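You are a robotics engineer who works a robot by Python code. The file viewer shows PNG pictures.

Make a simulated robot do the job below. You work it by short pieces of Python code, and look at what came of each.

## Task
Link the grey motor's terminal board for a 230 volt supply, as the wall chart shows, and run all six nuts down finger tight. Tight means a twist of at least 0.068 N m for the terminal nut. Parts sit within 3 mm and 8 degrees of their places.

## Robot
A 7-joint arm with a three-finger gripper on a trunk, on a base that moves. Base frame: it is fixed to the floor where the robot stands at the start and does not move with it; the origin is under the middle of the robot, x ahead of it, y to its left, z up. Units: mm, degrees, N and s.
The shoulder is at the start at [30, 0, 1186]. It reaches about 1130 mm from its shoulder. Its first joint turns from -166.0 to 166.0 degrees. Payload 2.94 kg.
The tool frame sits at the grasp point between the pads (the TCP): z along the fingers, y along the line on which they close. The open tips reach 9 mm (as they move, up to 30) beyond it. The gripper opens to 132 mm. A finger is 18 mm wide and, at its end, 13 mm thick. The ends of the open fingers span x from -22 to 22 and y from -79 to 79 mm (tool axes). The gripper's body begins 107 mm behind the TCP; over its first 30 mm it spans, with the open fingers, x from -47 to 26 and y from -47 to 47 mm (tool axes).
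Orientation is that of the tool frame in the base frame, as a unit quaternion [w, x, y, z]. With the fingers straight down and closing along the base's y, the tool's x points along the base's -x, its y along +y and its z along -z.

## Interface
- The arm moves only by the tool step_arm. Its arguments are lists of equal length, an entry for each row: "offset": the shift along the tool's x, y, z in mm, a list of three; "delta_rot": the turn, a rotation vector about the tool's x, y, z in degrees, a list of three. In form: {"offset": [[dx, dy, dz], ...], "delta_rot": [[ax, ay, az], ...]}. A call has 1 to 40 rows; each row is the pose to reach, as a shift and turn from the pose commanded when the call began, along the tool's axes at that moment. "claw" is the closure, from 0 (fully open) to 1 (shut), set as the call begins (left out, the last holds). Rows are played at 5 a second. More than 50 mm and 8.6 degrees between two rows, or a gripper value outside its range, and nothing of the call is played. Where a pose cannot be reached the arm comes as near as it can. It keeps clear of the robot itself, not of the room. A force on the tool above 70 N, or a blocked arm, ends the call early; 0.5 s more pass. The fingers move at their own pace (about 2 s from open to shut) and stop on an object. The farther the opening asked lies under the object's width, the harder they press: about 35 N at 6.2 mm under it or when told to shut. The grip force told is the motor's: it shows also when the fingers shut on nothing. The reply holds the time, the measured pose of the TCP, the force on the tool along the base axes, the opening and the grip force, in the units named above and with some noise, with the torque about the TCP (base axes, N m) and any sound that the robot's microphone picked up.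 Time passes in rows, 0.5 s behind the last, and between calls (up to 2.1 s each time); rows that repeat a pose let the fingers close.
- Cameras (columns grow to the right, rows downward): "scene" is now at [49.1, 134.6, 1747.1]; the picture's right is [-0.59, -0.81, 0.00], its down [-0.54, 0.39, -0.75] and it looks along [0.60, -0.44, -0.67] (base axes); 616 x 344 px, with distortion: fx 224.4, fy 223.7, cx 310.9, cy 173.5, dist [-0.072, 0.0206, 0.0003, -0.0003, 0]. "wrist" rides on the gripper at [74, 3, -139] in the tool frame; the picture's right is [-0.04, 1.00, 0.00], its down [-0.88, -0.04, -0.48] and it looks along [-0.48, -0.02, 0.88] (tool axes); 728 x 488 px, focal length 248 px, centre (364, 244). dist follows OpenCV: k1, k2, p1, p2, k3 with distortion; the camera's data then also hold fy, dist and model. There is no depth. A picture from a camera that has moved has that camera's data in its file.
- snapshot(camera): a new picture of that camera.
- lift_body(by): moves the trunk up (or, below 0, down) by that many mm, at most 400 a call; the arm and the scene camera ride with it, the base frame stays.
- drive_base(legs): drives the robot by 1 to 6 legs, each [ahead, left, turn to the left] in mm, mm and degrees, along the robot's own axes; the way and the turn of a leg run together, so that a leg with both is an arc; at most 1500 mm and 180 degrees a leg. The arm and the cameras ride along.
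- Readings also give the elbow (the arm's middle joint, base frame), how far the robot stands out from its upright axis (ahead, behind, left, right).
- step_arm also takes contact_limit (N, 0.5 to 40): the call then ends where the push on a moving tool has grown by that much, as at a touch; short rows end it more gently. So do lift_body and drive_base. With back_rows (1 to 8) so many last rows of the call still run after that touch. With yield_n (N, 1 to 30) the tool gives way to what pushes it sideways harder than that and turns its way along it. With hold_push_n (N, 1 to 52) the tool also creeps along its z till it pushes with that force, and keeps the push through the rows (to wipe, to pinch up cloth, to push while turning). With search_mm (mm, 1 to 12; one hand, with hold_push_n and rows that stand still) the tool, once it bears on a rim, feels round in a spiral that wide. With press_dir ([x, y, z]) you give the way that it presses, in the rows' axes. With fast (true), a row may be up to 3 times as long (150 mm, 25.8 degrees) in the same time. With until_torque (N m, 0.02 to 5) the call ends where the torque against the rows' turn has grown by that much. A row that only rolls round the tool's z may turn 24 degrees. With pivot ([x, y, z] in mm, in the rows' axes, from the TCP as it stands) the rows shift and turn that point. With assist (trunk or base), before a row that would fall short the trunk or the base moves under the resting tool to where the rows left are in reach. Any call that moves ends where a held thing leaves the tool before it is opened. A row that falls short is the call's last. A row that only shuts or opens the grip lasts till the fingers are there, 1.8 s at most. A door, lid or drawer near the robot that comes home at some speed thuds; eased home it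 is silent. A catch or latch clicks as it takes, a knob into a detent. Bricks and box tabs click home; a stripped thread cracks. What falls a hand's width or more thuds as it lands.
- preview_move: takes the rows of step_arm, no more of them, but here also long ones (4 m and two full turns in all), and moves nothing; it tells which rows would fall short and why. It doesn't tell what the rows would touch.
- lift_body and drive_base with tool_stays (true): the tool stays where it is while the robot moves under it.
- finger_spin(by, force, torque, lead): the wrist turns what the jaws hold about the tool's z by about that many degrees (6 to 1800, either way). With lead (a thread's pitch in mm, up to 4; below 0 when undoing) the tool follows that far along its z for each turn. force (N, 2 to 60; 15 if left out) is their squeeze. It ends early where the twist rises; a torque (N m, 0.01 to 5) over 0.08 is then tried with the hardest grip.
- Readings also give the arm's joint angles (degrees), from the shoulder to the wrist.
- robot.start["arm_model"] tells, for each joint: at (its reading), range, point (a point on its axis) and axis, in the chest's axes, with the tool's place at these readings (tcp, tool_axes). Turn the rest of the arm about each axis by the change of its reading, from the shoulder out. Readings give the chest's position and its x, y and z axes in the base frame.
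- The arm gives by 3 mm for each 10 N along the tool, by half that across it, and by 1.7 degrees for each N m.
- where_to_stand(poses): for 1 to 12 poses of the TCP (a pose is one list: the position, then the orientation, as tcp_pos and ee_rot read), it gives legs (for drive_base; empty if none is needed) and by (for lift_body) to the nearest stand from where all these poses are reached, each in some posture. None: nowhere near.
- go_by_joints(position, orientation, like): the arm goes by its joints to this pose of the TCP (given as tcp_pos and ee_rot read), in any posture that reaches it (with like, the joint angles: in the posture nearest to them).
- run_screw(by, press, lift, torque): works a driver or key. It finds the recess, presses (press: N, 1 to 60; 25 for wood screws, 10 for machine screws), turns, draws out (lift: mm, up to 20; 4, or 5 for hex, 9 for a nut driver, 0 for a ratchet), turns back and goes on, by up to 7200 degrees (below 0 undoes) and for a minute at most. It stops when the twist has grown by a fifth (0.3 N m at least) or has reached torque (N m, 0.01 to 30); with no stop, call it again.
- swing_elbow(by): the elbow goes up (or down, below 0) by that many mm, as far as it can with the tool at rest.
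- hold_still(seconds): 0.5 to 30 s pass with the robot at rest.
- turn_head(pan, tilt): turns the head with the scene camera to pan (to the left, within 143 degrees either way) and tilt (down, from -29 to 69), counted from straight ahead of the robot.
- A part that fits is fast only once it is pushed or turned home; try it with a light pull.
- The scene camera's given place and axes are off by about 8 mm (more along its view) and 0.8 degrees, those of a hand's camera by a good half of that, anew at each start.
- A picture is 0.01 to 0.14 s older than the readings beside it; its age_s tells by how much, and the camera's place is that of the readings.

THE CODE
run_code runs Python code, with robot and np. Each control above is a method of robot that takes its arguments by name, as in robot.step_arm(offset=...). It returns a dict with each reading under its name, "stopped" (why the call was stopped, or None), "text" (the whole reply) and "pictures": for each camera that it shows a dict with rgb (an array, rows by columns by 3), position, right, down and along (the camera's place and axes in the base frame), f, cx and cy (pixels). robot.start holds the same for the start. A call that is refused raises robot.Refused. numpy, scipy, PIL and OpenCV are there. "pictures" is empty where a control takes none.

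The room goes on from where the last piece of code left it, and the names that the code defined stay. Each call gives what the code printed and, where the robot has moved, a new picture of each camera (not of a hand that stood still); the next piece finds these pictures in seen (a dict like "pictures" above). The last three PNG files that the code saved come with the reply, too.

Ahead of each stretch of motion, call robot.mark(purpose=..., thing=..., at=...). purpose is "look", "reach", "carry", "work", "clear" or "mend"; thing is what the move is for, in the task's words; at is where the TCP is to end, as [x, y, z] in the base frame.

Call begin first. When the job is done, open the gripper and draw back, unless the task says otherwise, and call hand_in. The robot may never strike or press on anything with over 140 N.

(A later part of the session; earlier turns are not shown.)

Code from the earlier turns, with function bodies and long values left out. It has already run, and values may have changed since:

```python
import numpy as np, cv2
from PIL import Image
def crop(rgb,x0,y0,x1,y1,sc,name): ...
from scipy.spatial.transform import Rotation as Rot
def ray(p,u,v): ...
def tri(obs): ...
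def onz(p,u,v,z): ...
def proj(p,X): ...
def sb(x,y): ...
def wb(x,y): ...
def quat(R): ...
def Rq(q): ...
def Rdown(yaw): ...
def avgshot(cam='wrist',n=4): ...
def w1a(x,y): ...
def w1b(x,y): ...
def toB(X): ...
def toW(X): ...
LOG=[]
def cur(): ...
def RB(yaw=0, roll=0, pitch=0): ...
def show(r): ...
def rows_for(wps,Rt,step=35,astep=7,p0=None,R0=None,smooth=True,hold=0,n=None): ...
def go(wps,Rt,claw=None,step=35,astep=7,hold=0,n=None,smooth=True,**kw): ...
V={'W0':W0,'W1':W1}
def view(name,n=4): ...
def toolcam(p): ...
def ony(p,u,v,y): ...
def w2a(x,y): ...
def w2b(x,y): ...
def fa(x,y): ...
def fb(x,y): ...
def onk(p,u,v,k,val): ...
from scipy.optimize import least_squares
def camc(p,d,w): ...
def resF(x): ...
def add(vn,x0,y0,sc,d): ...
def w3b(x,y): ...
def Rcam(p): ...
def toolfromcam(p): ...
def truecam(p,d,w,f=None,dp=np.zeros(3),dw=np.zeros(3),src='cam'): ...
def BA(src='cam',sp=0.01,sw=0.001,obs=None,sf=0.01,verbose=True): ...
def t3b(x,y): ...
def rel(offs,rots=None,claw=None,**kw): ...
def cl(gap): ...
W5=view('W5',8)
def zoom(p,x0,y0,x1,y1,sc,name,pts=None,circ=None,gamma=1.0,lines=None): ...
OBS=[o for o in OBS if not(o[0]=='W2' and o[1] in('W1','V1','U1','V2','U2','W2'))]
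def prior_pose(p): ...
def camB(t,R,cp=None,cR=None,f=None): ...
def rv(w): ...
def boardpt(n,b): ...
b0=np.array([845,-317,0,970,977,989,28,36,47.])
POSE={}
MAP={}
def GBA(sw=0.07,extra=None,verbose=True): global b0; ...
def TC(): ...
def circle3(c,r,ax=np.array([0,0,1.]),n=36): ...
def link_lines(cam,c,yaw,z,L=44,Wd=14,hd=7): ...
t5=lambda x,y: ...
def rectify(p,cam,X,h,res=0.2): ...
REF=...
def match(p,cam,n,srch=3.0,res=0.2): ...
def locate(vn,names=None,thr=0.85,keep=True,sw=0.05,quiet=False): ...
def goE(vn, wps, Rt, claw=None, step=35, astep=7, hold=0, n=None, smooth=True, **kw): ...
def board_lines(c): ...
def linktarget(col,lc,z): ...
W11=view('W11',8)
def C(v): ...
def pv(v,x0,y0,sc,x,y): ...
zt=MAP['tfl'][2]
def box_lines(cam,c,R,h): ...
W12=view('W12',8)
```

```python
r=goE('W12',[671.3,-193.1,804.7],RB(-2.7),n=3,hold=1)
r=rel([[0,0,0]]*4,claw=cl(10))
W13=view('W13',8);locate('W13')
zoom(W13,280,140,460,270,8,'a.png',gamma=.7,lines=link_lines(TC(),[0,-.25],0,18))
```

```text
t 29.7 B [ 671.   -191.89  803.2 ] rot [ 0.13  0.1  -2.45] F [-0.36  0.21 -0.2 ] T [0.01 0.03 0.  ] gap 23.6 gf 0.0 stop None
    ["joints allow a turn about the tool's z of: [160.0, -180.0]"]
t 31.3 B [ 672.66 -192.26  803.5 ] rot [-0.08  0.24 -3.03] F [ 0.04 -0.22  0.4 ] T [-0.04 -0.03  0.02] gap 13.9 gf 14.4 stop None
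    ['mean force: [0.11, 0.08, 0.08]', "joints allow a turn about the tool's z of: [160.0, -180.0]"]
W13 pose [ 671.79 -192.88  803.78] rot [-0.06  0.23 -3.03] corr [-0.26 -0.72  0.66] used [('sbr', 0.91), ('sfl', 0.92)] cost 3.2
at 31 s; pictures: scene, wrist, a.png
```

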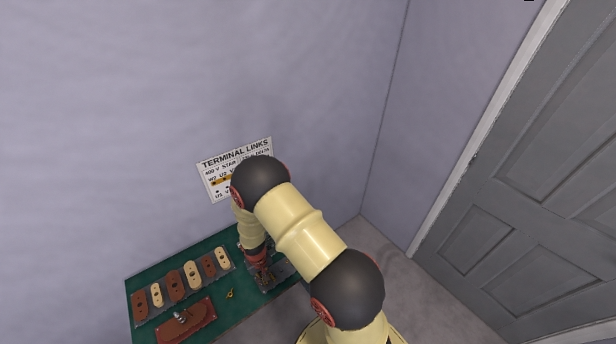

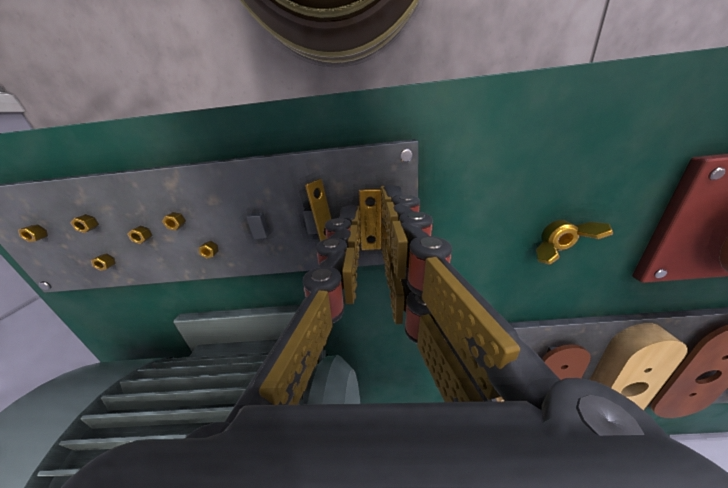

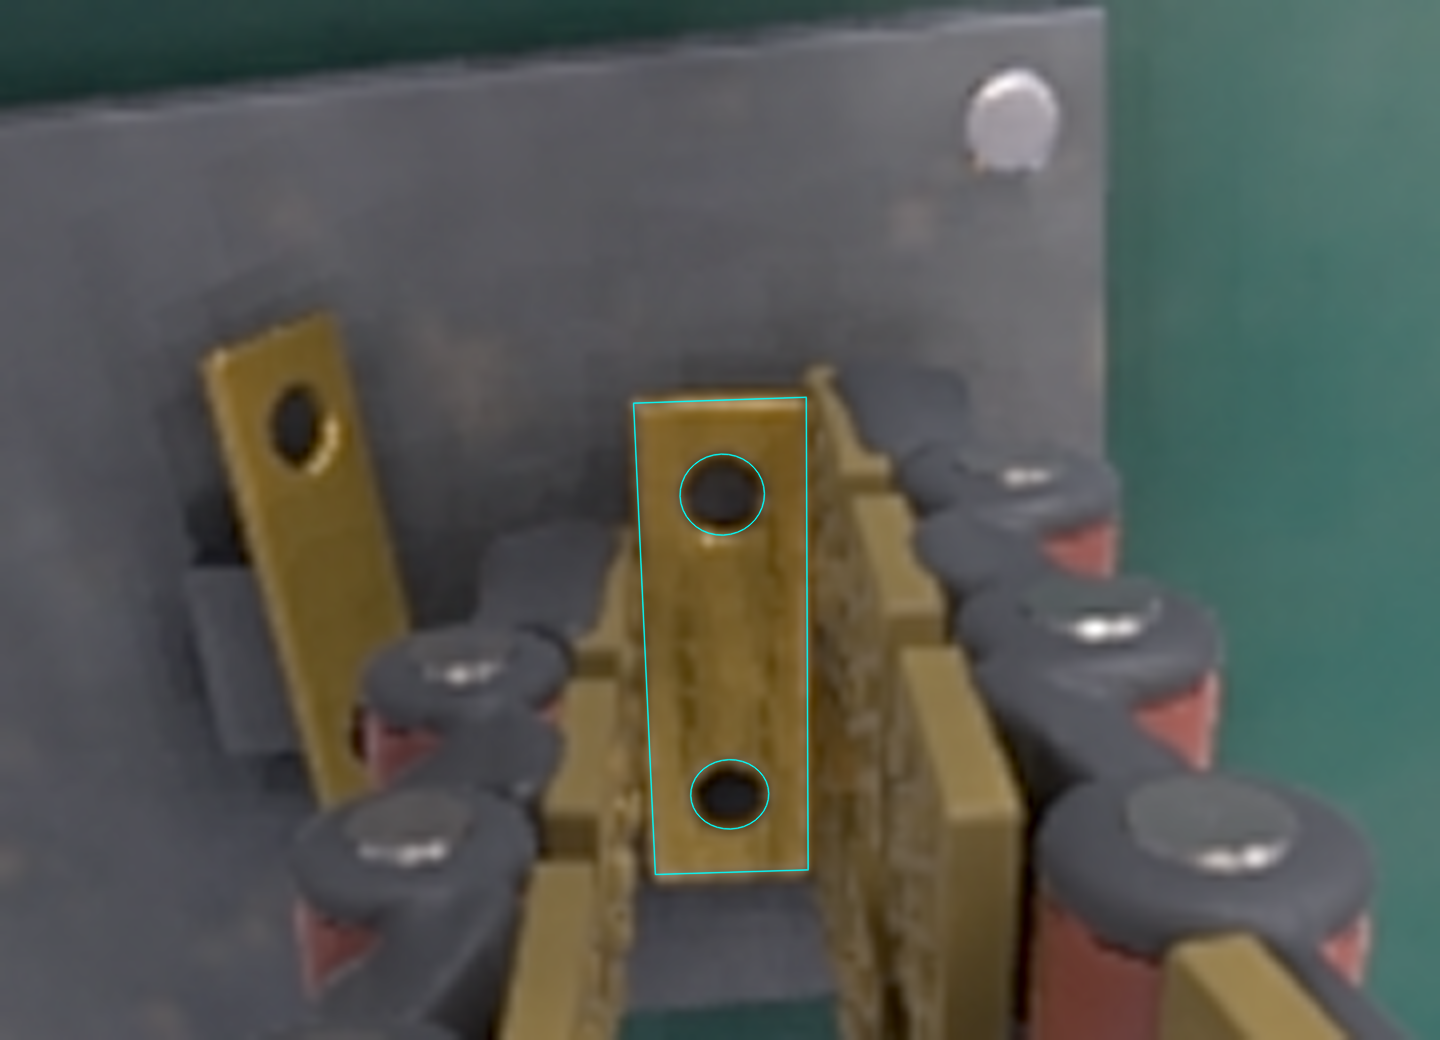

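```python
lc=np.array([0.15,-0.25]);tg=linktarget(('U1','W2'),lc,1012);print(tg)
robot.mark(purpose="carry",thing="second link onto studs U1-W2",at=toW([tg[0],tg[1],996]).tolist())
r=goE('W13',[[671.5,-193,900],[715,-215,1045],[tg[0],tg[1],1050],tg],RB(b0[2]),step=45,hold=2)
W14=view('W14',8);locate('W14')
zoom(W14,260,150,410,280,9,'a.png',gamma=.7,lines=board_lines(C('W14'))+link_lines(TC(),lc,0,17))
```

```text
[ 845.45 -288.23 1012.  ]
t 33.1 B [ 693.78 -203.52  983.  ] rot [ 0.28 -0.5  -1.41] F [ 0.17  0.58 -0.4 ] T [-0.05  0.02  0.  ] gap 10.3 gf 0.0 stop stopped in row 7: the held thing left the tool; the commanded pose is now the measured one
    ["joints allow a turn about the tool's z of: [160.0, -170.0]", 'stopped in row 7: the held thing left the tool; the commanded pose is now the measured one']
W14 pose [ 696.29 -203.84  982.4 ] rot [ 0.31 -0.55 -1.34] corr [1.55 0.11 0.06] used [('lW', 0.94), ('lV', 0.96), ('sbr', 0.93), ('sfr', 0.87)] cost 8.4
at 33 s; pictures: scene, wrist, a.png
```

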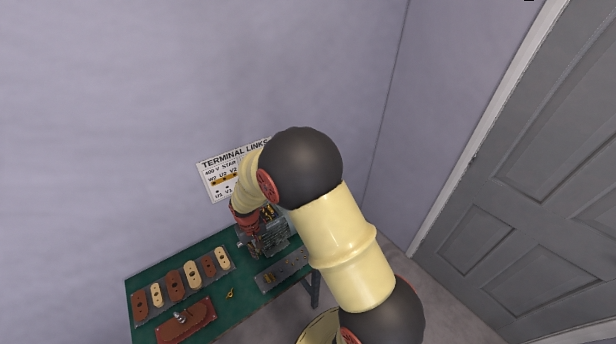

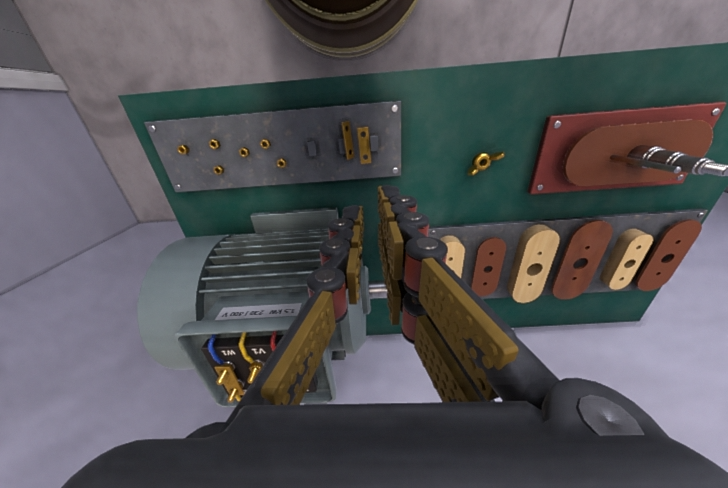

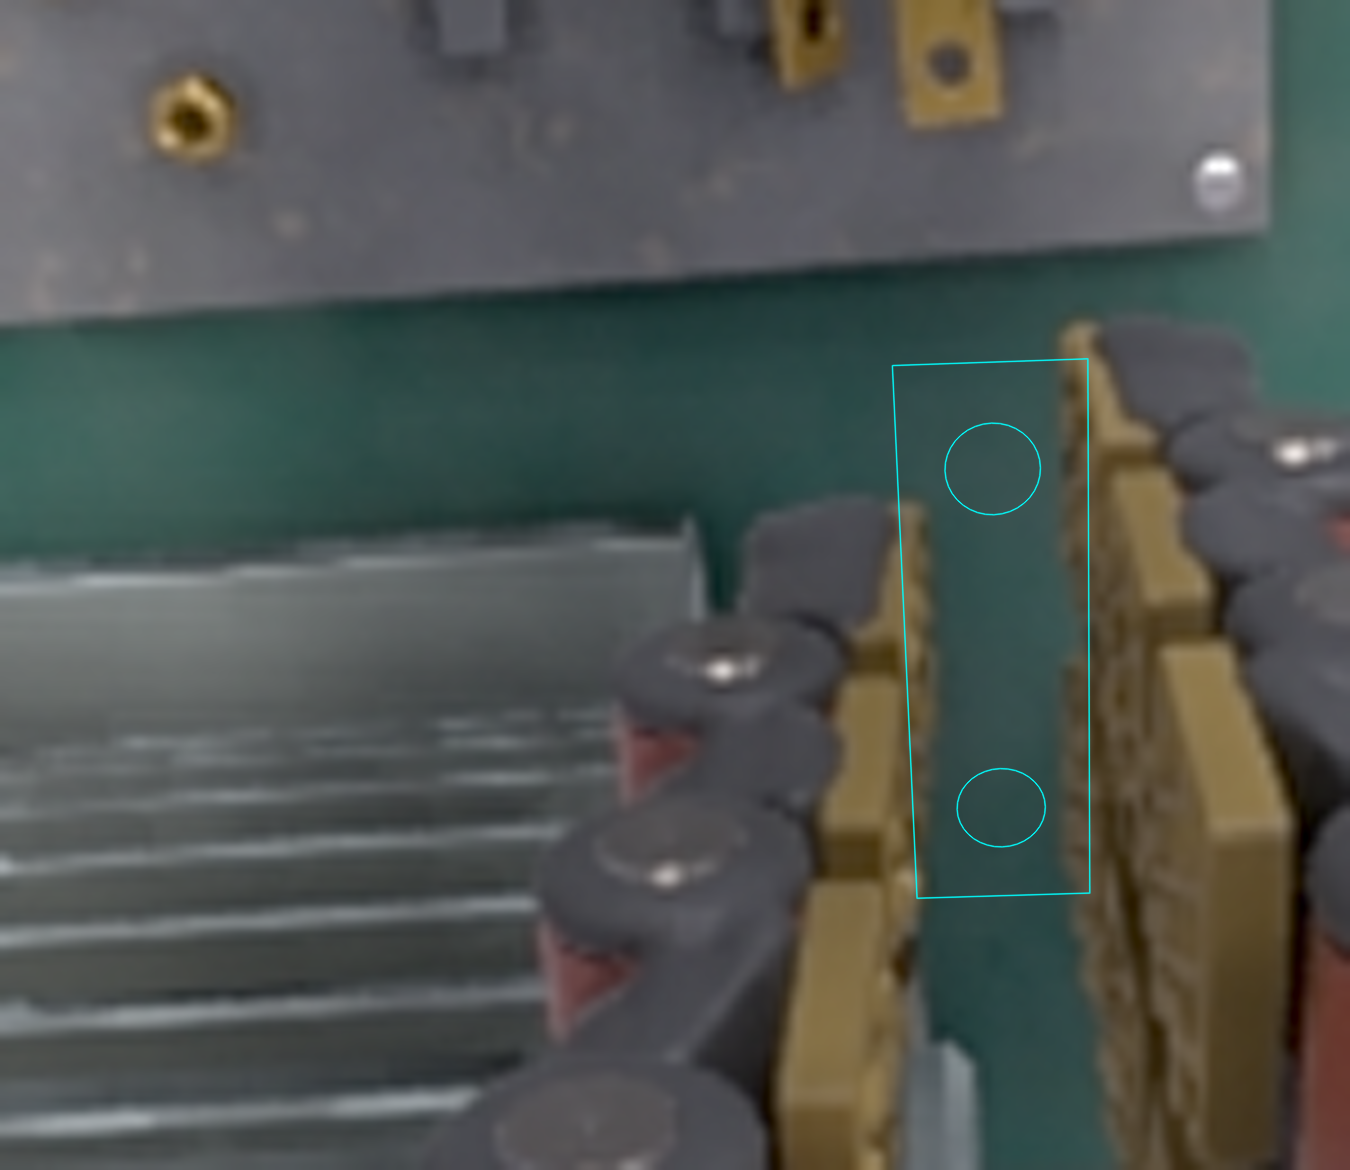

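```python
print(LOG[-1]['text'])
zoom(W14,295,95,410,185,13,'a.png',gamma=.8)
c=C('W14')
def topview(v,x0,x1,y0,y1,z,res=0.1,name='b.png',gamma=.7,polys=None):
    X=np.array([(x0+x1)/2,(y0+y1)/2,z]);I=rectify(V[v],C(v),X,((x1-x0)/2,(y1-y0)/2),res)
    I=(np.clip(I/255,0,1)**gamma*255).astype(np.uint8).copy()
    for x in np.arange(np.ceil(x0/10)*10,x1,10):
        i=int(round((x-x0)/res));I[i,::6]=(255,255,255);cv2.putText(I,'%d'%x,(2,i-3),0,.45,(255,255,0),1)
    for y in np.arange(np.ceil(y0/10)*10,y1,10):
        j=int(round((y-y0)/res));I[::6,j]=(255,255,255);cv2.putText(I,'%d'%y,(j+2,12),0,.45,(255,255,0),1)
    for P_ in polys or []:
        cv2.polylines(I,[np.round(np.c_[(P_[:,1]-y0)/res,(P_[:,0]-x0)/res]*16).astype(np.int32)],True,(0,255,255),1,cv2.LINE_AA,4)
    Image.fromarray(I).save(name)
topview('W14',620,720,-260,-150,778.3)
```

```text
time_s: 33.1
tcp_pos: [723.0, -4.4, 983.0]
ee_rot: [0.004, -0.127, 0.992, 0.003]
wrist_force: [0.0, 0.6, -0.4]
wrist_torque: [-0.05, 0.01, 0.0]
finger_gap: 10.3
grasp_force: 0.0
joint angles: [-4.4, 4.2, 32.7, 107.1, 0.6, 35.3, 5.5]
elbow: [463.7, -106.6, 1564.9]
joints allow a turn about the tool's z of: [160.0, -170.0]
trunk travel left (down, up): [-250.0, 290.0]
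robot x, y, heading: [253.5, -180.4, 16.3]
stands out: [549.0, 295.0, 272.0, 270.0]
chest position: [264.3, -177.0, 1185.5]
chest axes: [[0.96, 0.2799, -0.0043], [-0.2799, 0.96, -0.0018], [0.0036, 0.0029, 1.0]]
head pan, tilt: [-36.3, 41.6]
stopped in row 7: the held thing left the tool; the commanded pose is now the measured one
at 33 s; pictures: a.png, b.png
```

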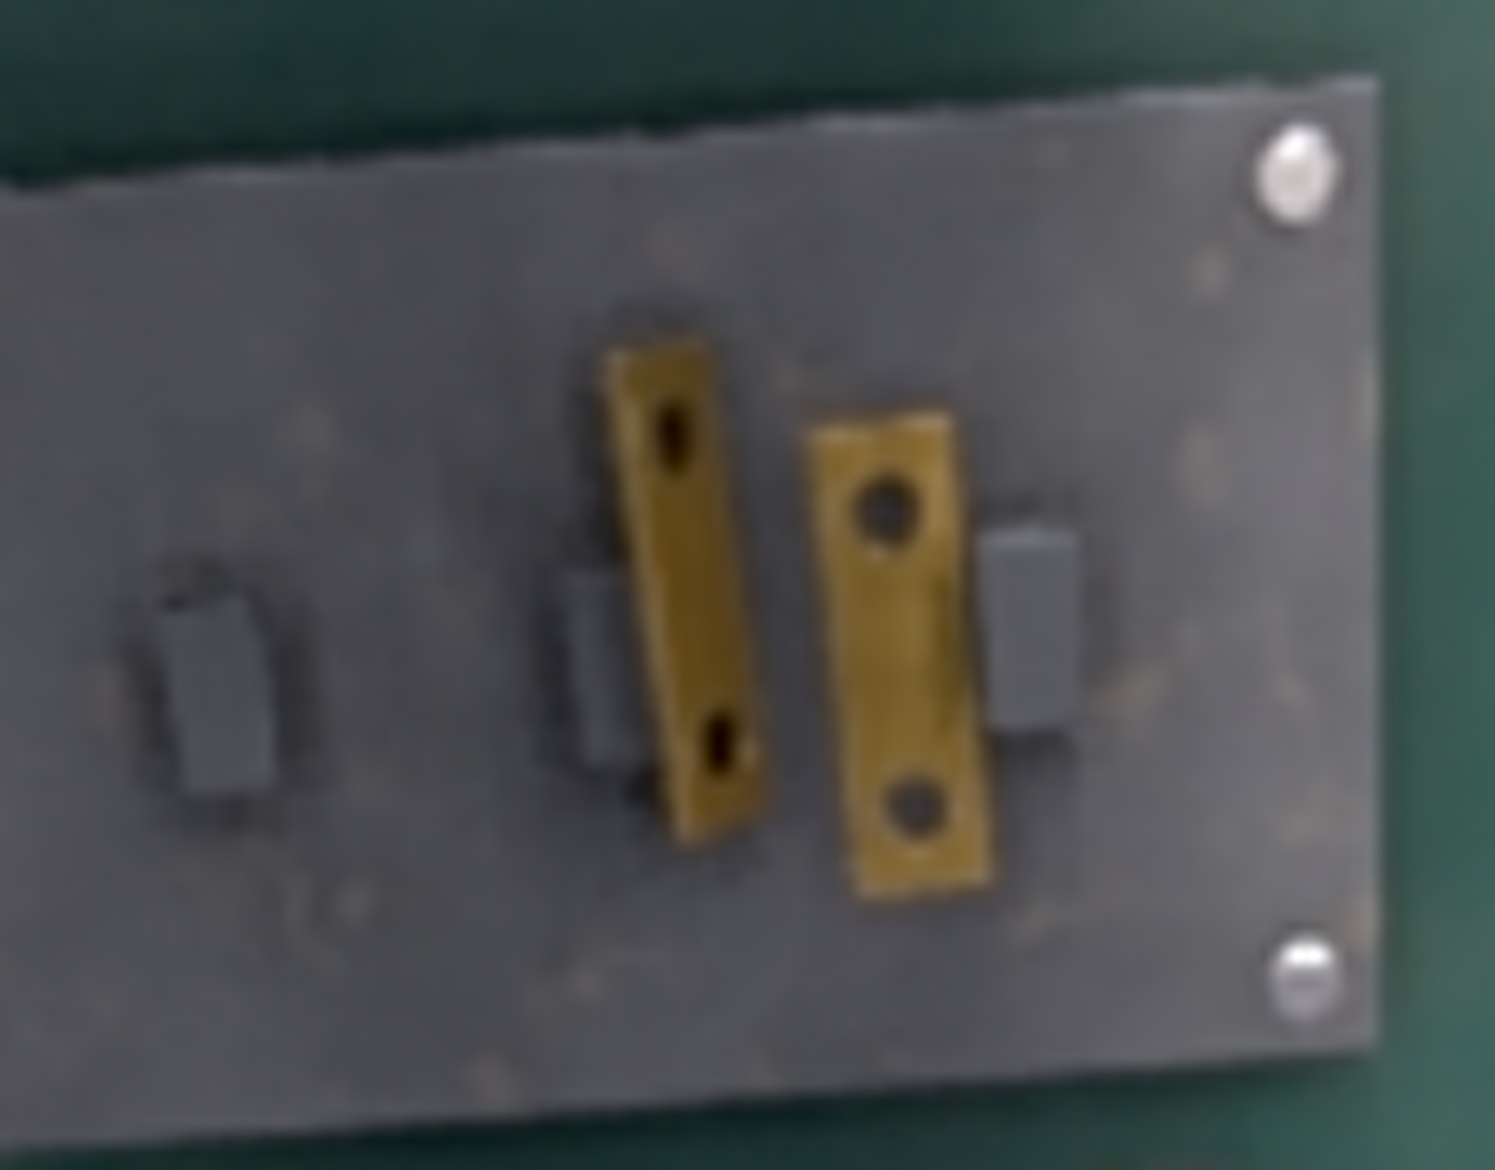

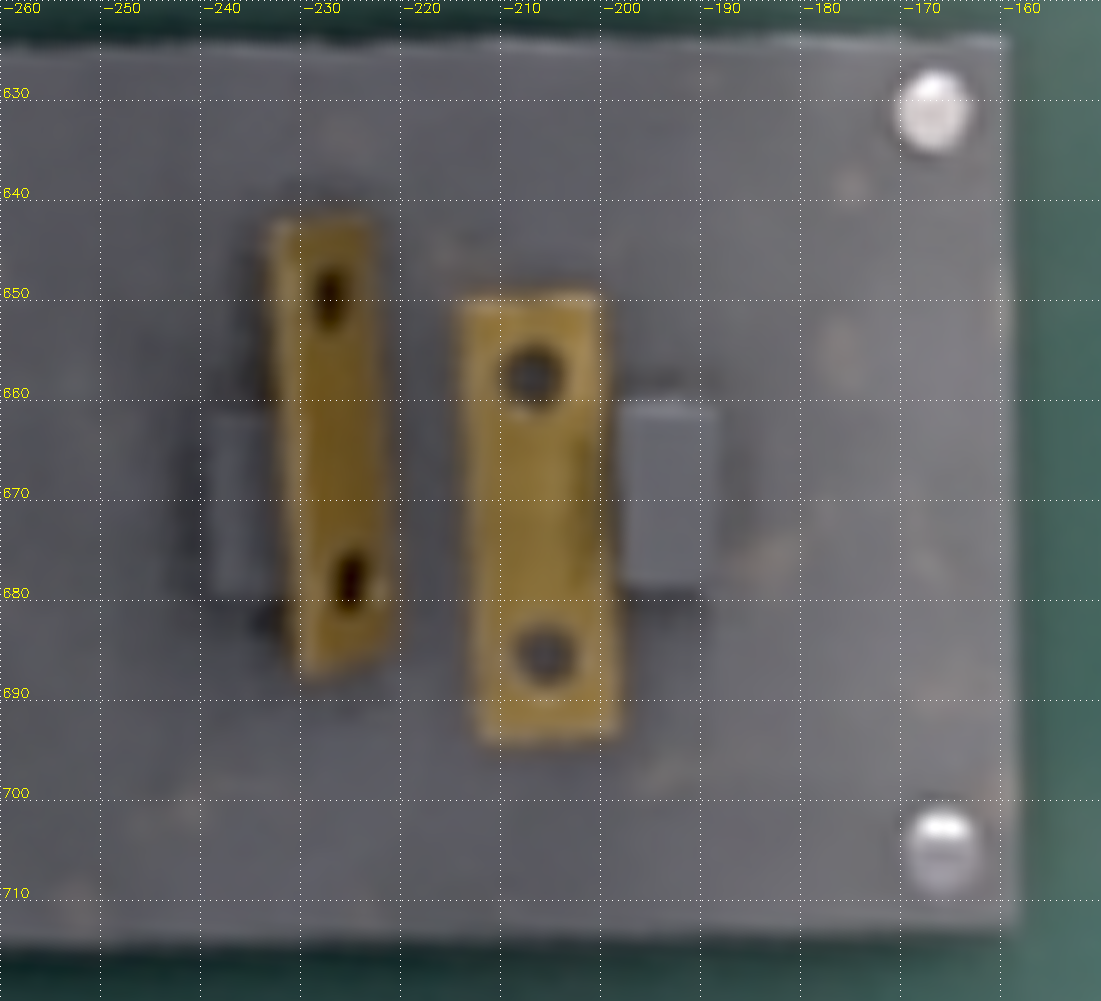

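```python
robot.mark(purpose="mend",thing="second link, dropped on the tray",at=toW([671.7,-206,799]).tolist())
r=goE('W14',[671.7,-206,826],RB(-87.5),claw=cl(51),step=45,astep=8,hold=2)
W15=view('W15',8);locate('W15',keep=False)
topview('W15',620,720,-260,-150,778.3)
```

```text
t 36.7 B [ 670.   -206.27  824.  ] rot [ -0.11   0.14 -87.2 ] F [ 0.11 -0.34 -0.1 ] T [ 0.02 -0.03  0.01] gap 51.1 gf 0.1 stop None
    ['mean force: [0.14, -0.1, -0.01]', "joints allow a turn about the tool's z of: [80.0, -260.0]"]
W15 pose [ 670.05 -206.33  823.97] rot [ -0.16   0.17 -87.24] corr [0. 0. 0.] used [] cost 0.0
at 37 s; pictures: scene, wrist, b.png
```

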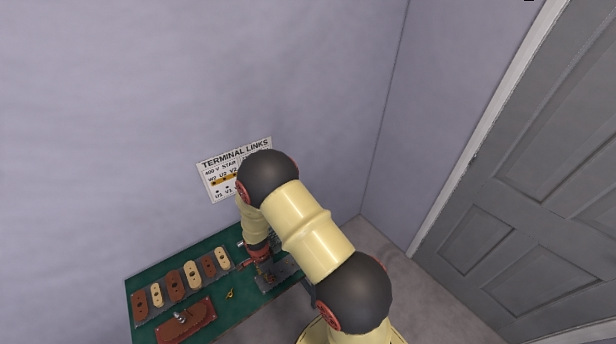

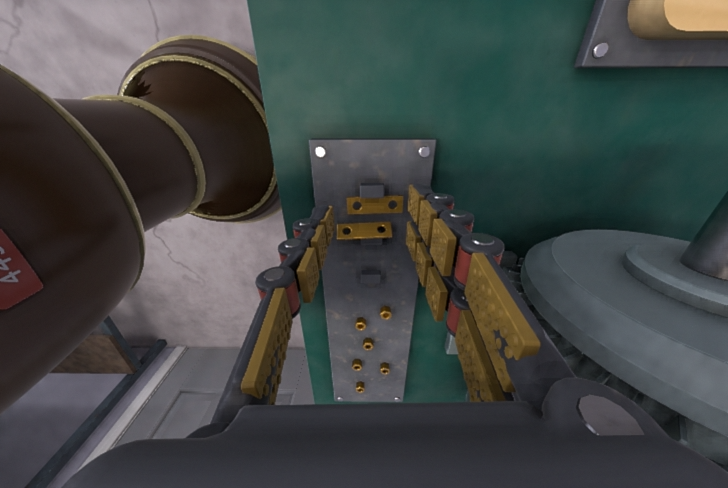

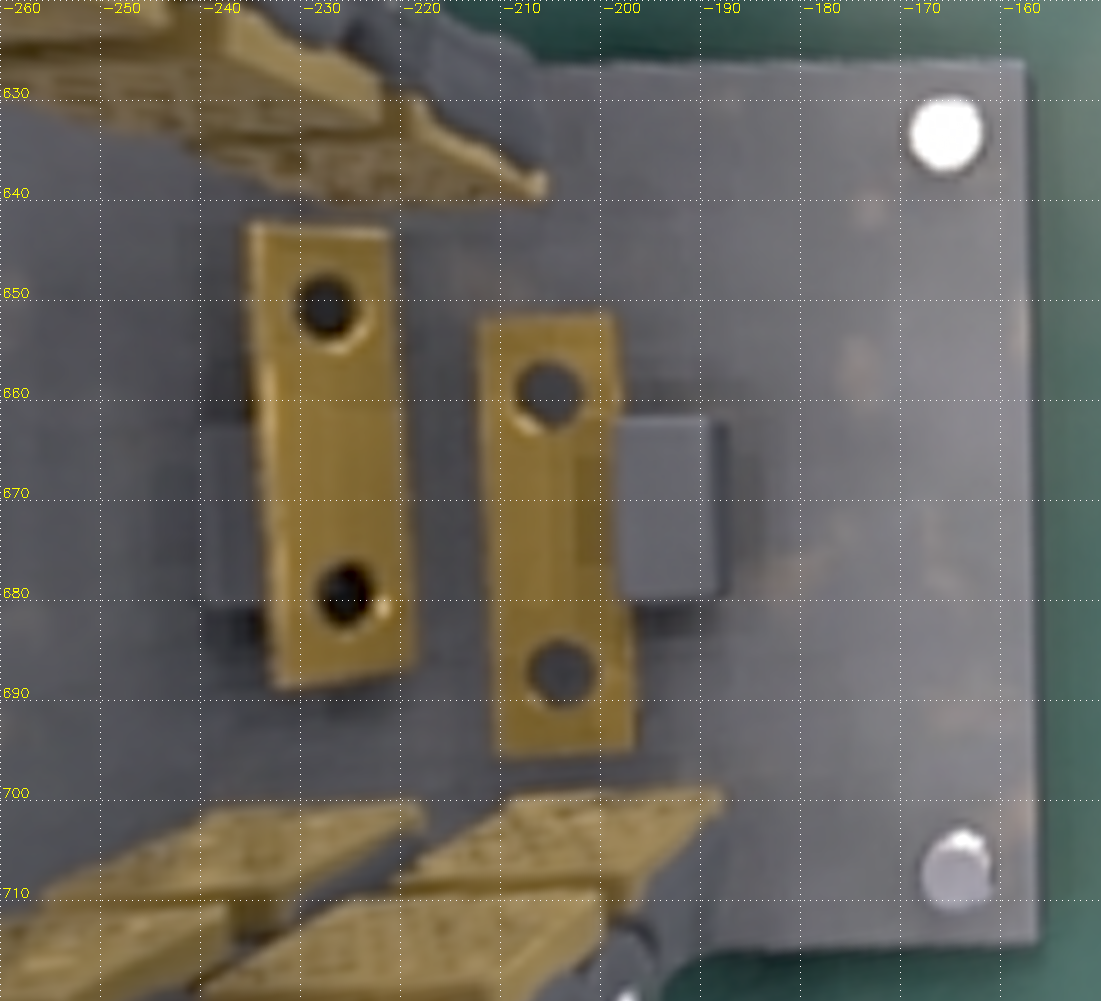

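```python
def addtop(v,z,d):
    c=C(v)
    for n,(x,y) in d.items():
        u=proj(c,np.array([x,y,z]));OBS.append((v,n,u[0],u[1]))
addtop('W15',778.3,{'sfl':(633.4,-165.4),'sbl':(707.2,-164.4),'tfl':(626.0,-157.5),'tbl':(714.5,-155.9),'D3f':(659.5,-205.1),'D3b':(687.4,-203.9)})
addtop('W14',778.3,{'sfl':(631.2,-166.7),'sbl':(705.0,-165.8),'D3f':(657.8,-206.7),'D3b':(685.7,-205.3)})
zoom(W15,325,295,415,410,10,'a.png',gamma=.8,pts=[proj(C('W15'),MAP[n]) for n in['n1','n2','n3','n4','n5','n6','sfr','sbr']])
zoom(W15,300,170,450,260,10,'b.png',gamma=.8)
```

```text
at 37 s; pictures: a.png, b.png
```

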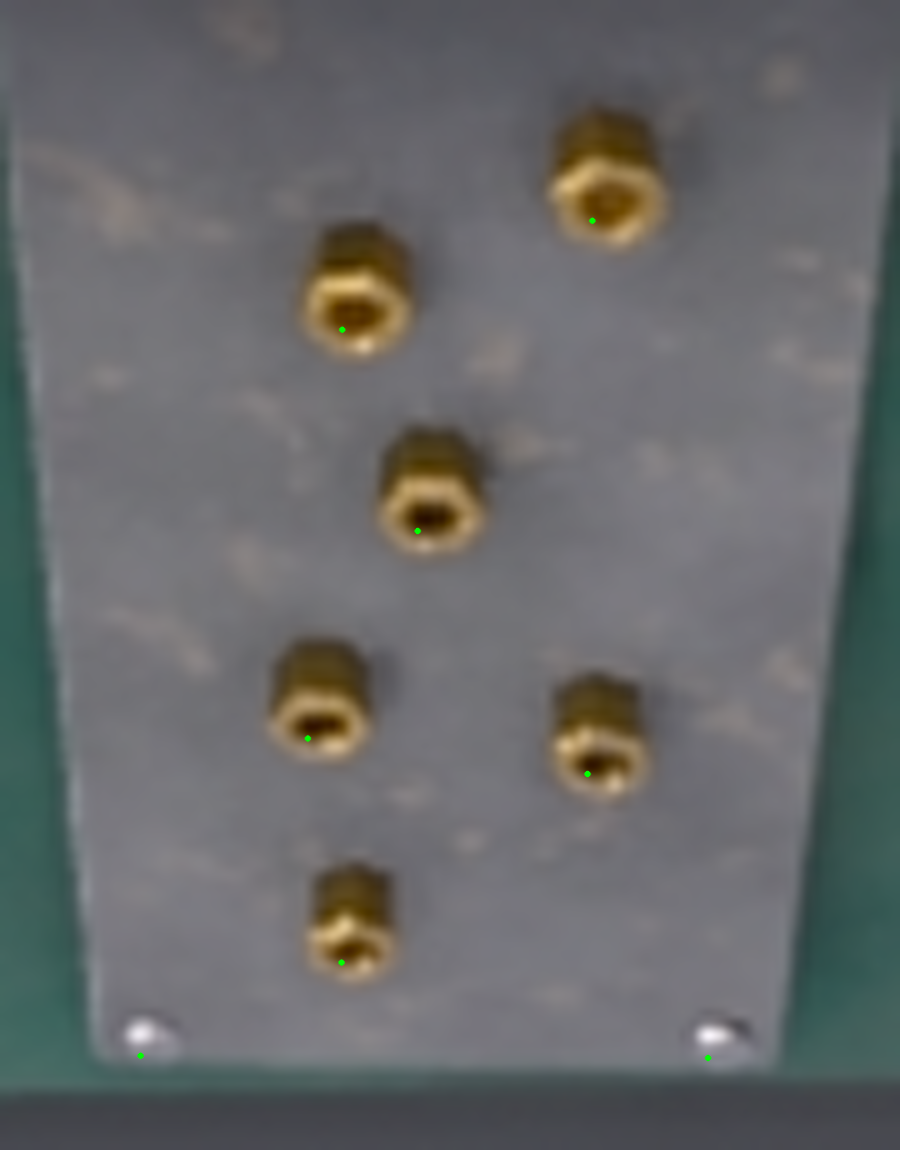

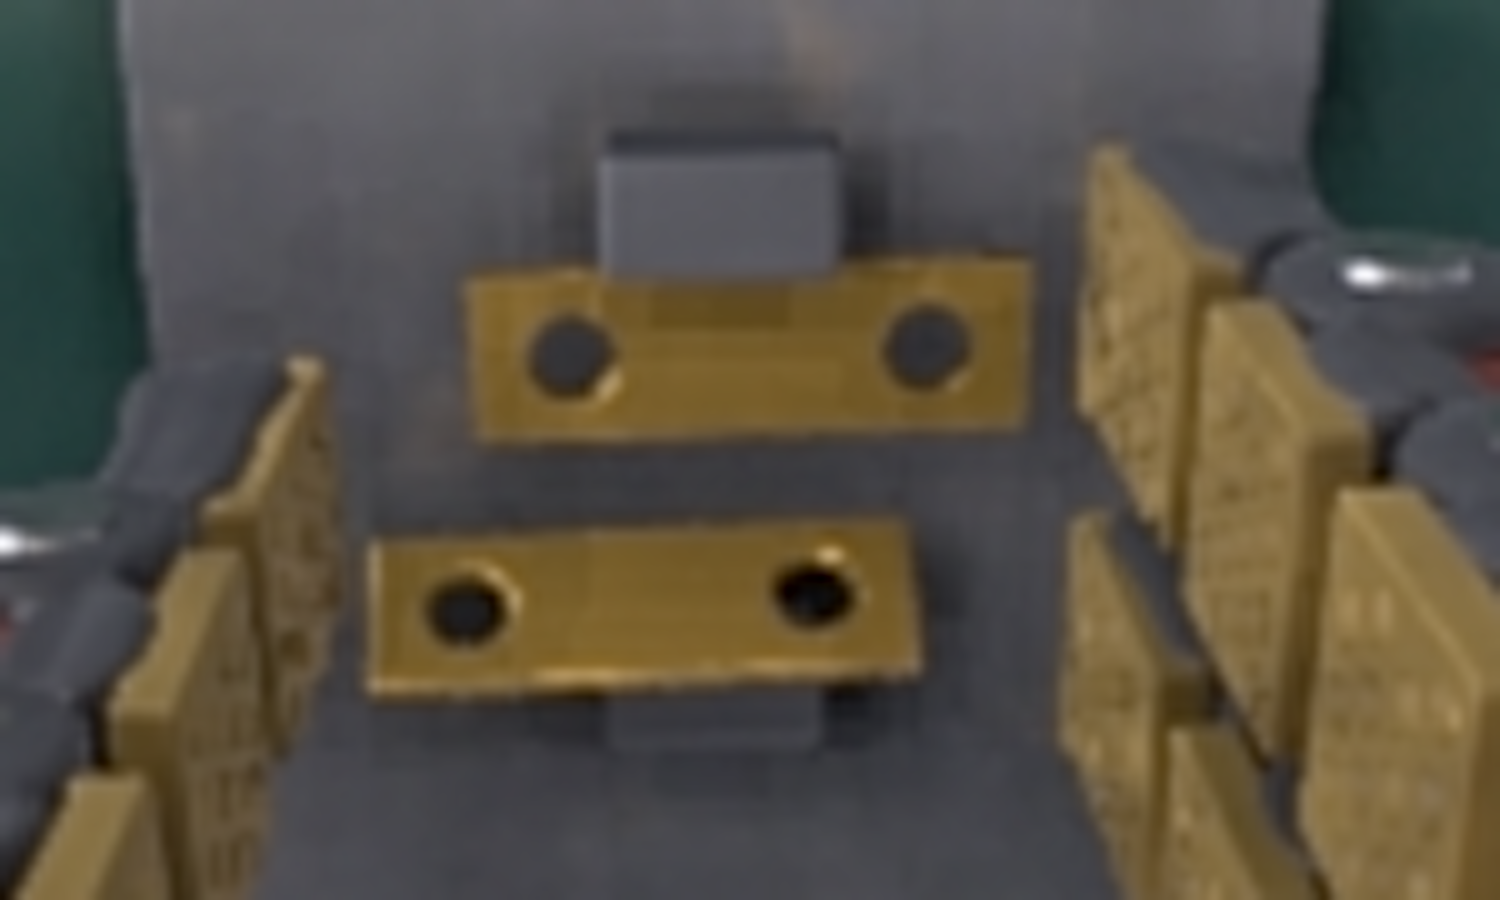

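```python
add('W15',325,295,10,{'n6':(607,202),'n5':(356,312),'n4':(431,515),'n2':(320,725),'n3':(599,762),'n1':(351,950),'tfr':(93,1058),'tbr':(779,1070)})
add('W15',300,170,10,{'L2f':(470,607),'L2b':(815,589)})
add('W13',280,140,8,{'L2f':(303,432)});add('W12',280,140,8,{'L2f':(335,366)});add('W14',295,95,13,{'L2f':(678,440),'L2b':(724,745)})
add('W5',420,165,12,{'L2f':(257,268),'L2b':(231,748)})
GBA()
```

```text
cost 94.21390592887374 cam p [  66.53   -2.03 -138.71] [0.45 0.23 4.03] w [ 0.12 -0.21 -0.58] [0.05 0.06 0.08] f 247.67211276980615
board [ 847.11 -316.08    0.73  970.48  977.15  988.17   27.99   37.03   45.93] [0.43 0.24 0.12 4.06 4.06 4.06 0.09 0.15 0.14]
fingers [21.83 -2.09 26.39 27.82 21.66  4.17  8.75]
W1 [ 629.63 -497.79 1155.05] [-0.07  0.25  0.02  0.02  0.01 -0.03] rms 0.21 []
W10 [ 845.43 -343.41  996.87] [ 0.35 -0.39 -0.08 -0.01 -0.    0.  ] rms 0.05 []
W11 [ 841.   -343.55 1025.64] [ 0.05 -0.12 -0.03 -0.   -0.   -0.  ] rms 0.02 []
W12 [ 671.19 -192.    825.36] [-0.23  0.02 -0.19 -0.02 -0.   -0.03] rms 0.25 []
W13 [ 671.81 -192.53  803.36] [-0.24 -0.37  0.24 -0.05 -0.01 -0.04] rms 0.08 []
W14 [ 696.1  -203.76  982.2 ] [ 1.35  0.2  -0.14  0.04 -0.07  0.01] rms 0.14 []
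W15 [ 669.93 -206.36  824.17] [-0.12 -0.03  0.21  0.02  0.02  0.08] rms 0.18 []
W2 [ 664.34 -343.63 1011.98] [ 0.73  0.2   0.28 -0.01 -0.02 -0.01] rms 0.19 []
W3 [ 672.24 -273.7   849.23] [-0.5   0.17 -0.41 -0.01  0.02  0.  ] rms 0.22 []
W4 [ 670.57 -272.92  798.75] [ 0.07 -0.37 -0.2  -0.02 -0.    0.05] rms 0.13 []
W5 [ 670.67 -272.58  804.43] [ 0.2   0.04 -0.33 -0.   -0.    0.02] rms 0.27 [('L2f', [-0.3, 1.0])]
W6 [ 831.31 -286.3  1032.34] [-0.25  0.26  0.88  0.02  0.04 -0.03] rms 0.27 [('cfr', [-0.3, -0.8])]
W7 [ 842.83 -342.74 1014.55] [-0.06  0.1  -0.14  0.01 -0.03 -0.01] rms 0.19 []
W8 [ 845.03 -344.02 1011.6 ] [-0.23 -0.09 -0.01 -0.    0.    0.01] rms 0.04 []
W9 [ 844.45 -343.35 1008.01] [-0.37  0.07  0.11  0.03  0.03  0.01] rms 0.05 []
D3b [ 687.31 -205.28  777.7 ]
D3f [ 659.47 -206.71  777.33]
L1b [ 686.02 -273.26  785.39]
L1f [ 658.07 -273.69  785.38]
L2b [ 679.39 -224.18  782.38]
L2f [ 651.33 -226.16  782.73]
L3b [ 686.85 -193.33  785.39]
L3f [ 658.97 -191.98  785.39]
lU [ 816.4  -283.37  970.49]
lV [ 816.9  -311.22  970.49]
lW [ 817.56 -339.02  970.5 ]
n1 [ 663.75 -439.66  783.17]
n2 [ 659.75 -397.02  783.16]
n3 [ 691.82 -402.76  783.15]
n4 [ 671.57 -362.05  783.13]
n5 [ 663.36 -332.22  783.14]
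n6 [ 687.85 -316.84  783.13]
sbl [ 707.02 -165.86  777.04]
sbr [ 711.57 -469.43  777.01]
sfl [ 632.96 -166.96  777.01]
sfr [ 637.48 -470.68  777.02]
tbl [ 714.71 -157.47  775.1 ]
tbr [ 720.03 -477.66  775.12]
tfl [ 625.56 -159.33  775.14]
tfr [ 630.35 -478.3   775.09]
at 37 s; pictures: none, as the robot has not moved
```

```python
t,R=POSE['W15'];tg=np.array([673.4,-206.0,803]);d=R.T@(tg-t);print(d)
offs=[d*u for u in(.25,.5,.75,1)]+[d+[0,0,z] for z in(2,3.5,4.5,5.5,6.5,7.5,8.5,9.5)]
r=rel(offs,contact_limit=2.5)
W16=view('W16',8);locate('W16')
zoom(W16,300,170,450,260,10,'b.png',gamma=.8,lines=link_lines(TC(),[0,0],90,20.3))
```

```text
[ 0.18  3.57 21.16]
t 39.2 B [ 674.   -205.75  800.5 ] rot [ -0.11   0.14 -87.61] F [-0.15  1.29 -0.5 ] T [-0.02 -0.02  0.02] gap 51.1 gf 0.0 stop stopped in row 9: the force on the tool changed by as much as was asked; the commanded pose now lies on the row's line, as far along as the tool got
    ["joints allow a turn about the tool's z of: [80.0, -260.0]", "stopped in row 9: the force on the tool changed by as much as was asked; the commanded pose now lies on the row's line, as far along as the tool got"]
W16 pose [ 675.24 -206.1   799.5 ] rot [ -0.16   0.21 -87.63] corr [0. 0. 0.] used [] cost 0.0
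at 39 s; pictures: scene, wrist, b.png
```

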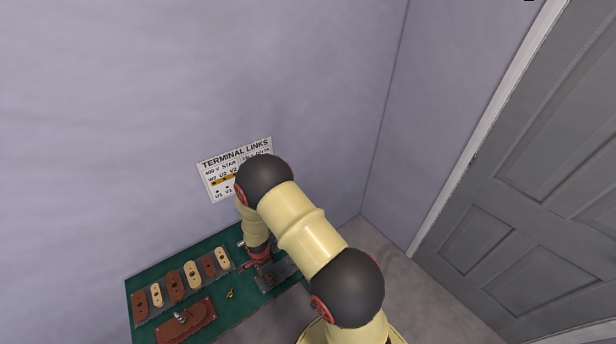

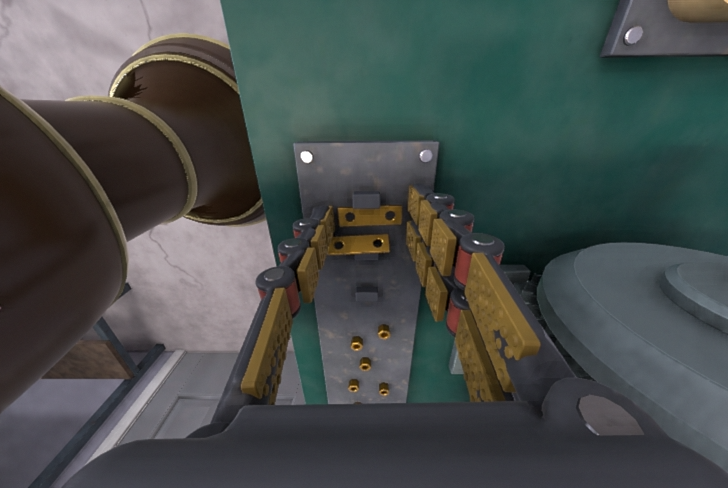

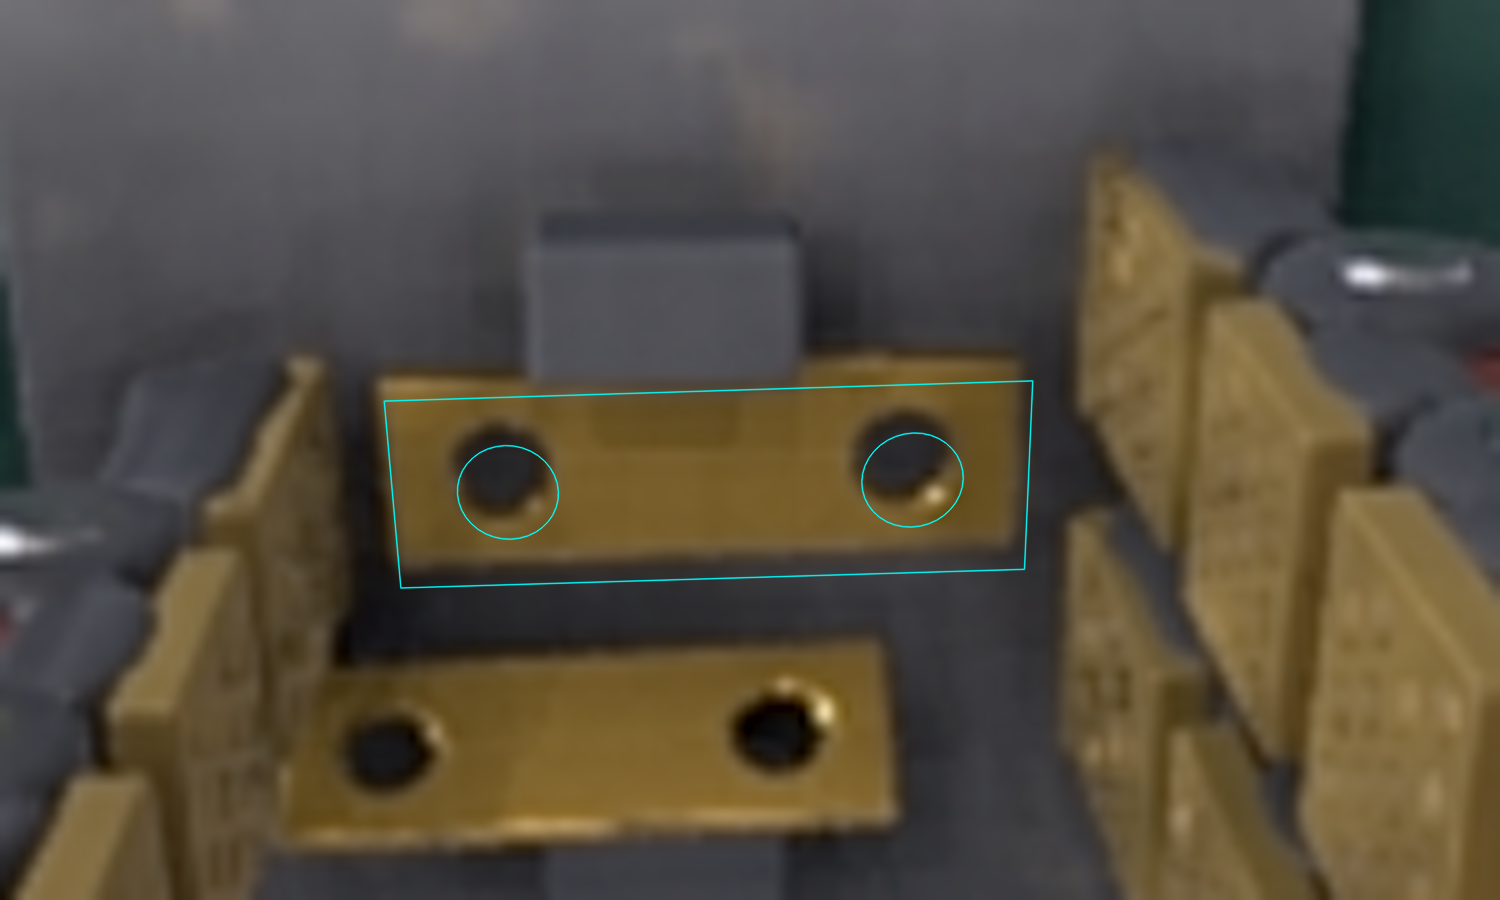

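```python
add('W16',300,170,10,{'D3f':(501,470),'D3b':(905,459),'L2f':(393,750),'L2b':(783,727)})
REF['sfl']=('W15',(6,6));REF['sbl']=('W15',(6,6))
REF.update({n:('W15',(7,7)) for n in['n2','n3','n4','n5','n6']})
def locate(vn,names=None,thr=0.85,keep=True,sw=0.05,quiet=False,manual=True):
    p=V[vn];t,R=prior_pose(p);cam=camB(t,R);ob=[]
    man=[(o[1],np.array(o[2:4]),1.0) for o in OBS if o[0]==vn and o[1] not in REF] if manual else []
    for n in (names or REF):
        uv,sc=match(p,cam,n)
        if uv is not None and sc>thr: ob.append((n,uv,sc))
    pt=lambda n:MAP[n] if n in MAP else boardpt(n,b0)
    def res(x):
        c=camB(t+x[:3],rv(x[3:])@R)
        return np.r_[np.concatenate([(proj(c,pt(n))-uv)/(0.15 if n[0]=='l' else .25) for n,uv,sc in ob+man]+[np.zeros(0)]),x[:3]/.5,x[3:]/sw]
    o=least_squares(res,np.zeros(6),loss='soft_l1',f_scale=2);POSE[vn]=(t+o.x[:3],rv(o.x[3:])@R)
    if keep:
        OBS[:]=[q for q in OBS if not(q[0]==vn and q[1] in [n for n,_,_ in ob])]
        for n,uv,sc in ob: OBS.append((vn,n,uv[0],uv[1]))
    e=Rot.from_matrix(POSE[vn][1]@np.diag([-1.,1,-1])).as_rotvec(degrees=True)
    if not quiet: print(vn,'pose',POSE[vn][0],'rot',e,'corr',o.x[:3],'used',[(n,round(sc,2)) for n,_,sc in ob+man],'cost',round(o.cost,1))
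    return POSE[vn]
locate('W16')
t,R=POSE['W16'];print(R.T@((MAP['D3f']+MAP['D3b'])/2-t))
```

```text
W16 pose [ 673.99 -207.15  799.27] rot [ -0.19   0.19 -87.58] corr [-1.24 -1.05 -0.23] used [('sbl', 0.96), ('sfl', 0.99), ('n2', 0.95), ('n3', 0.88), ('n4', 0.97), ('n5', 0.97), ('n6', 0.96), ('D3f', 1.0), ('D3b', 1.0), ('L2f', 1.0), ('L2b', 1.0)] cost 8.9
[ 1.18 -0.46 21.76]
at 39 s; pictures: none, as the robot has not moved
```

```python
r=rel([[1.2,-.3,-.2],[1.2,-.3,0.5]]+[[1.2,-.3,0.5]]*4,claw=cl(40.2))
W17=view('W17',8);locate('W17')
zoom(W17,300,170,450,260,10,'a.png',gamma=.8,lines=link_lines(TC(),[0,0],90,21.5))
```

```text
t 40.4 B [ 672.67 -205.68  800.8 ] rot [  0.27   0.09 -87.77] F [-1.37 -1.17  6.8 ] T [-0.04 -0.03 -0.01] gap 41.4 gf 0.3 stop None
    ['mean force: [-1.17, -0.56, 5.96]', "joints allow a turn about the tool's z of: [80.0, -260.0]"]
W17 pose [ 673.1  -206.04  800.54] rot [  0.28   0.17 -87.6 ] corr [-0.02 -0.48 -0.2 ] used [('sbl', 0.96), ('sfl', 0.99), ('n2', 0.97), ('n3', 0.95), ('n4', 0.96), ('n5', 0.95), ('n6', 0.97)] cost 4.0
at 40 s; pictures: scene, wrist, a.png
```

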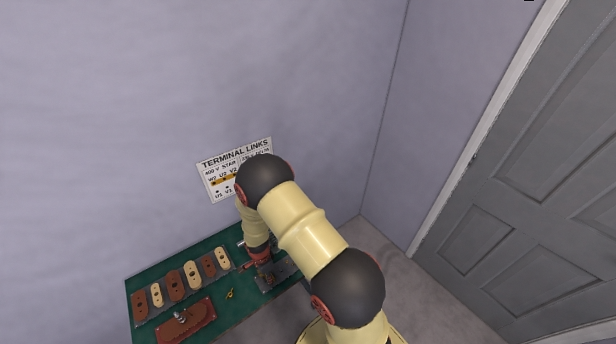

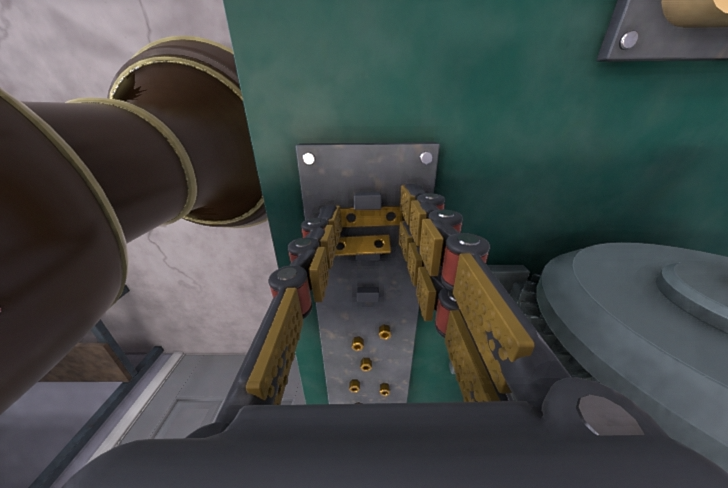

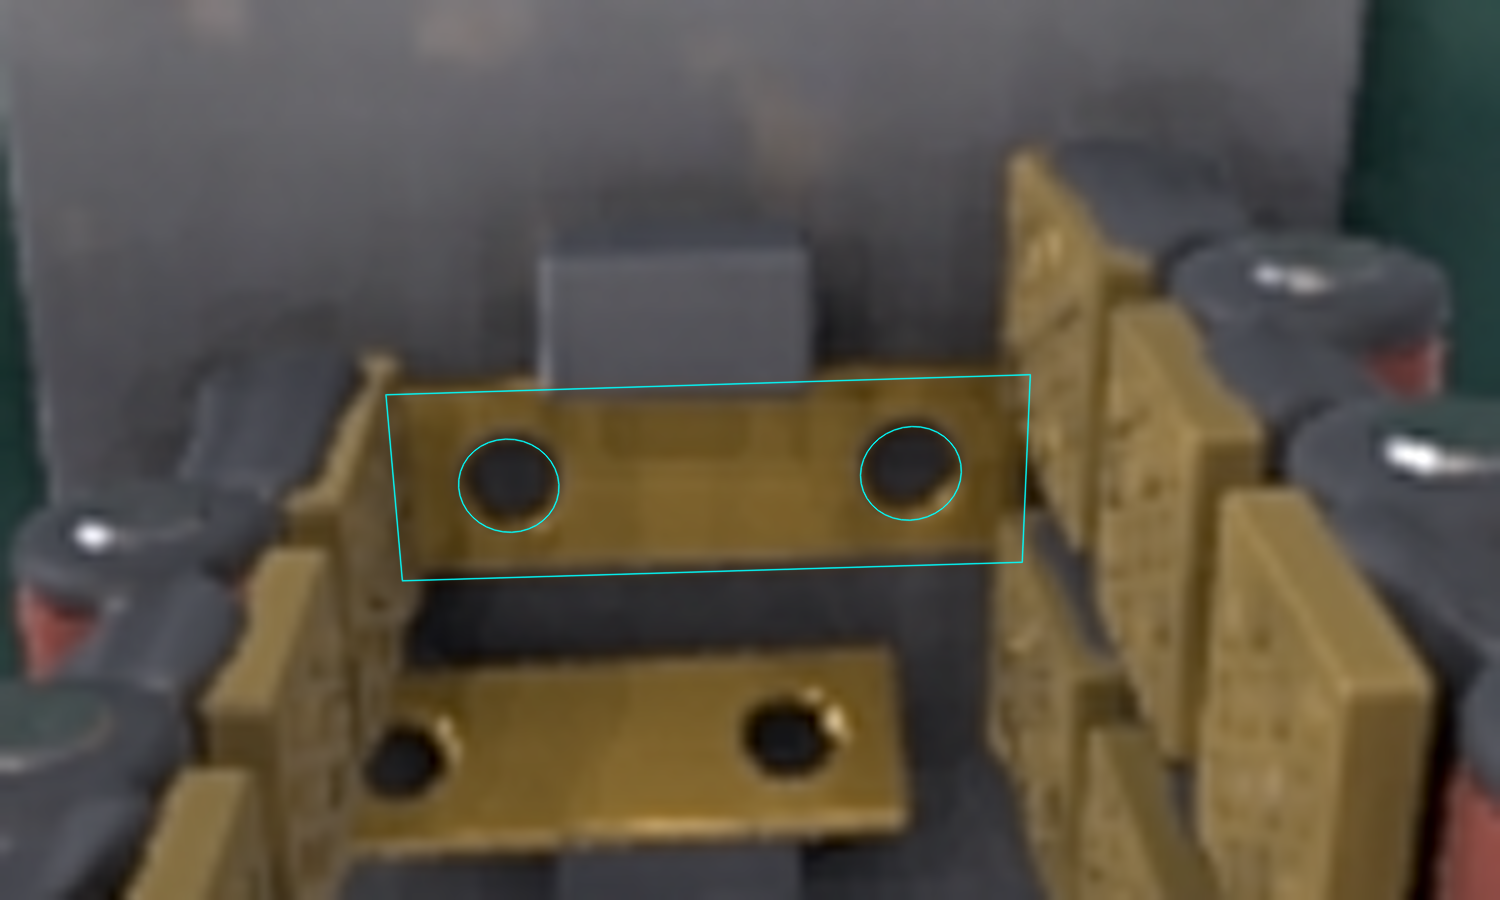

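```python
r=rel([[0,0,-2.3]]*3+[[0,0,-1],[0,0,.5],[0,0,1.8],[0,0,2.2],[0,0,2.2],[0,0,2.2]],claw=cl(47.5))
W18=view('W18',8);locate('W18')
zoom(W18,300,170,450,260,10,'a.png',gamma=.8,lines=link_lines(TC(),[0,0],90,21.3))
```

```text
t 42.3 B [ 673.38 -205.36  800.  ] rot [  0.02   0.13 -87.61] F [-0.26 -1.28  6.9 ] T [-0.09  0.06  0.04] gap 48.2 gf 0.1 stop None
    ['mean force: [0.35, -1.91, 6.44]', "joints allow a turn about the tool's z of: [80.0, -260.0]"]
W18 pose [ 673.7  -205.71  798.84] rot [  0.07   0.09 -87.59] corr [-0.47 -0.23 -1.13] used [('sbl', 0.96), ('sfl', 0.99), ('n2', 0.98), ('n3', 0.96), ('n4', 0.96), ('n5', 0.96), ('n6', 0.95)] cost 3.2
at 42 s; pictures: scene, wrist, a.png
```

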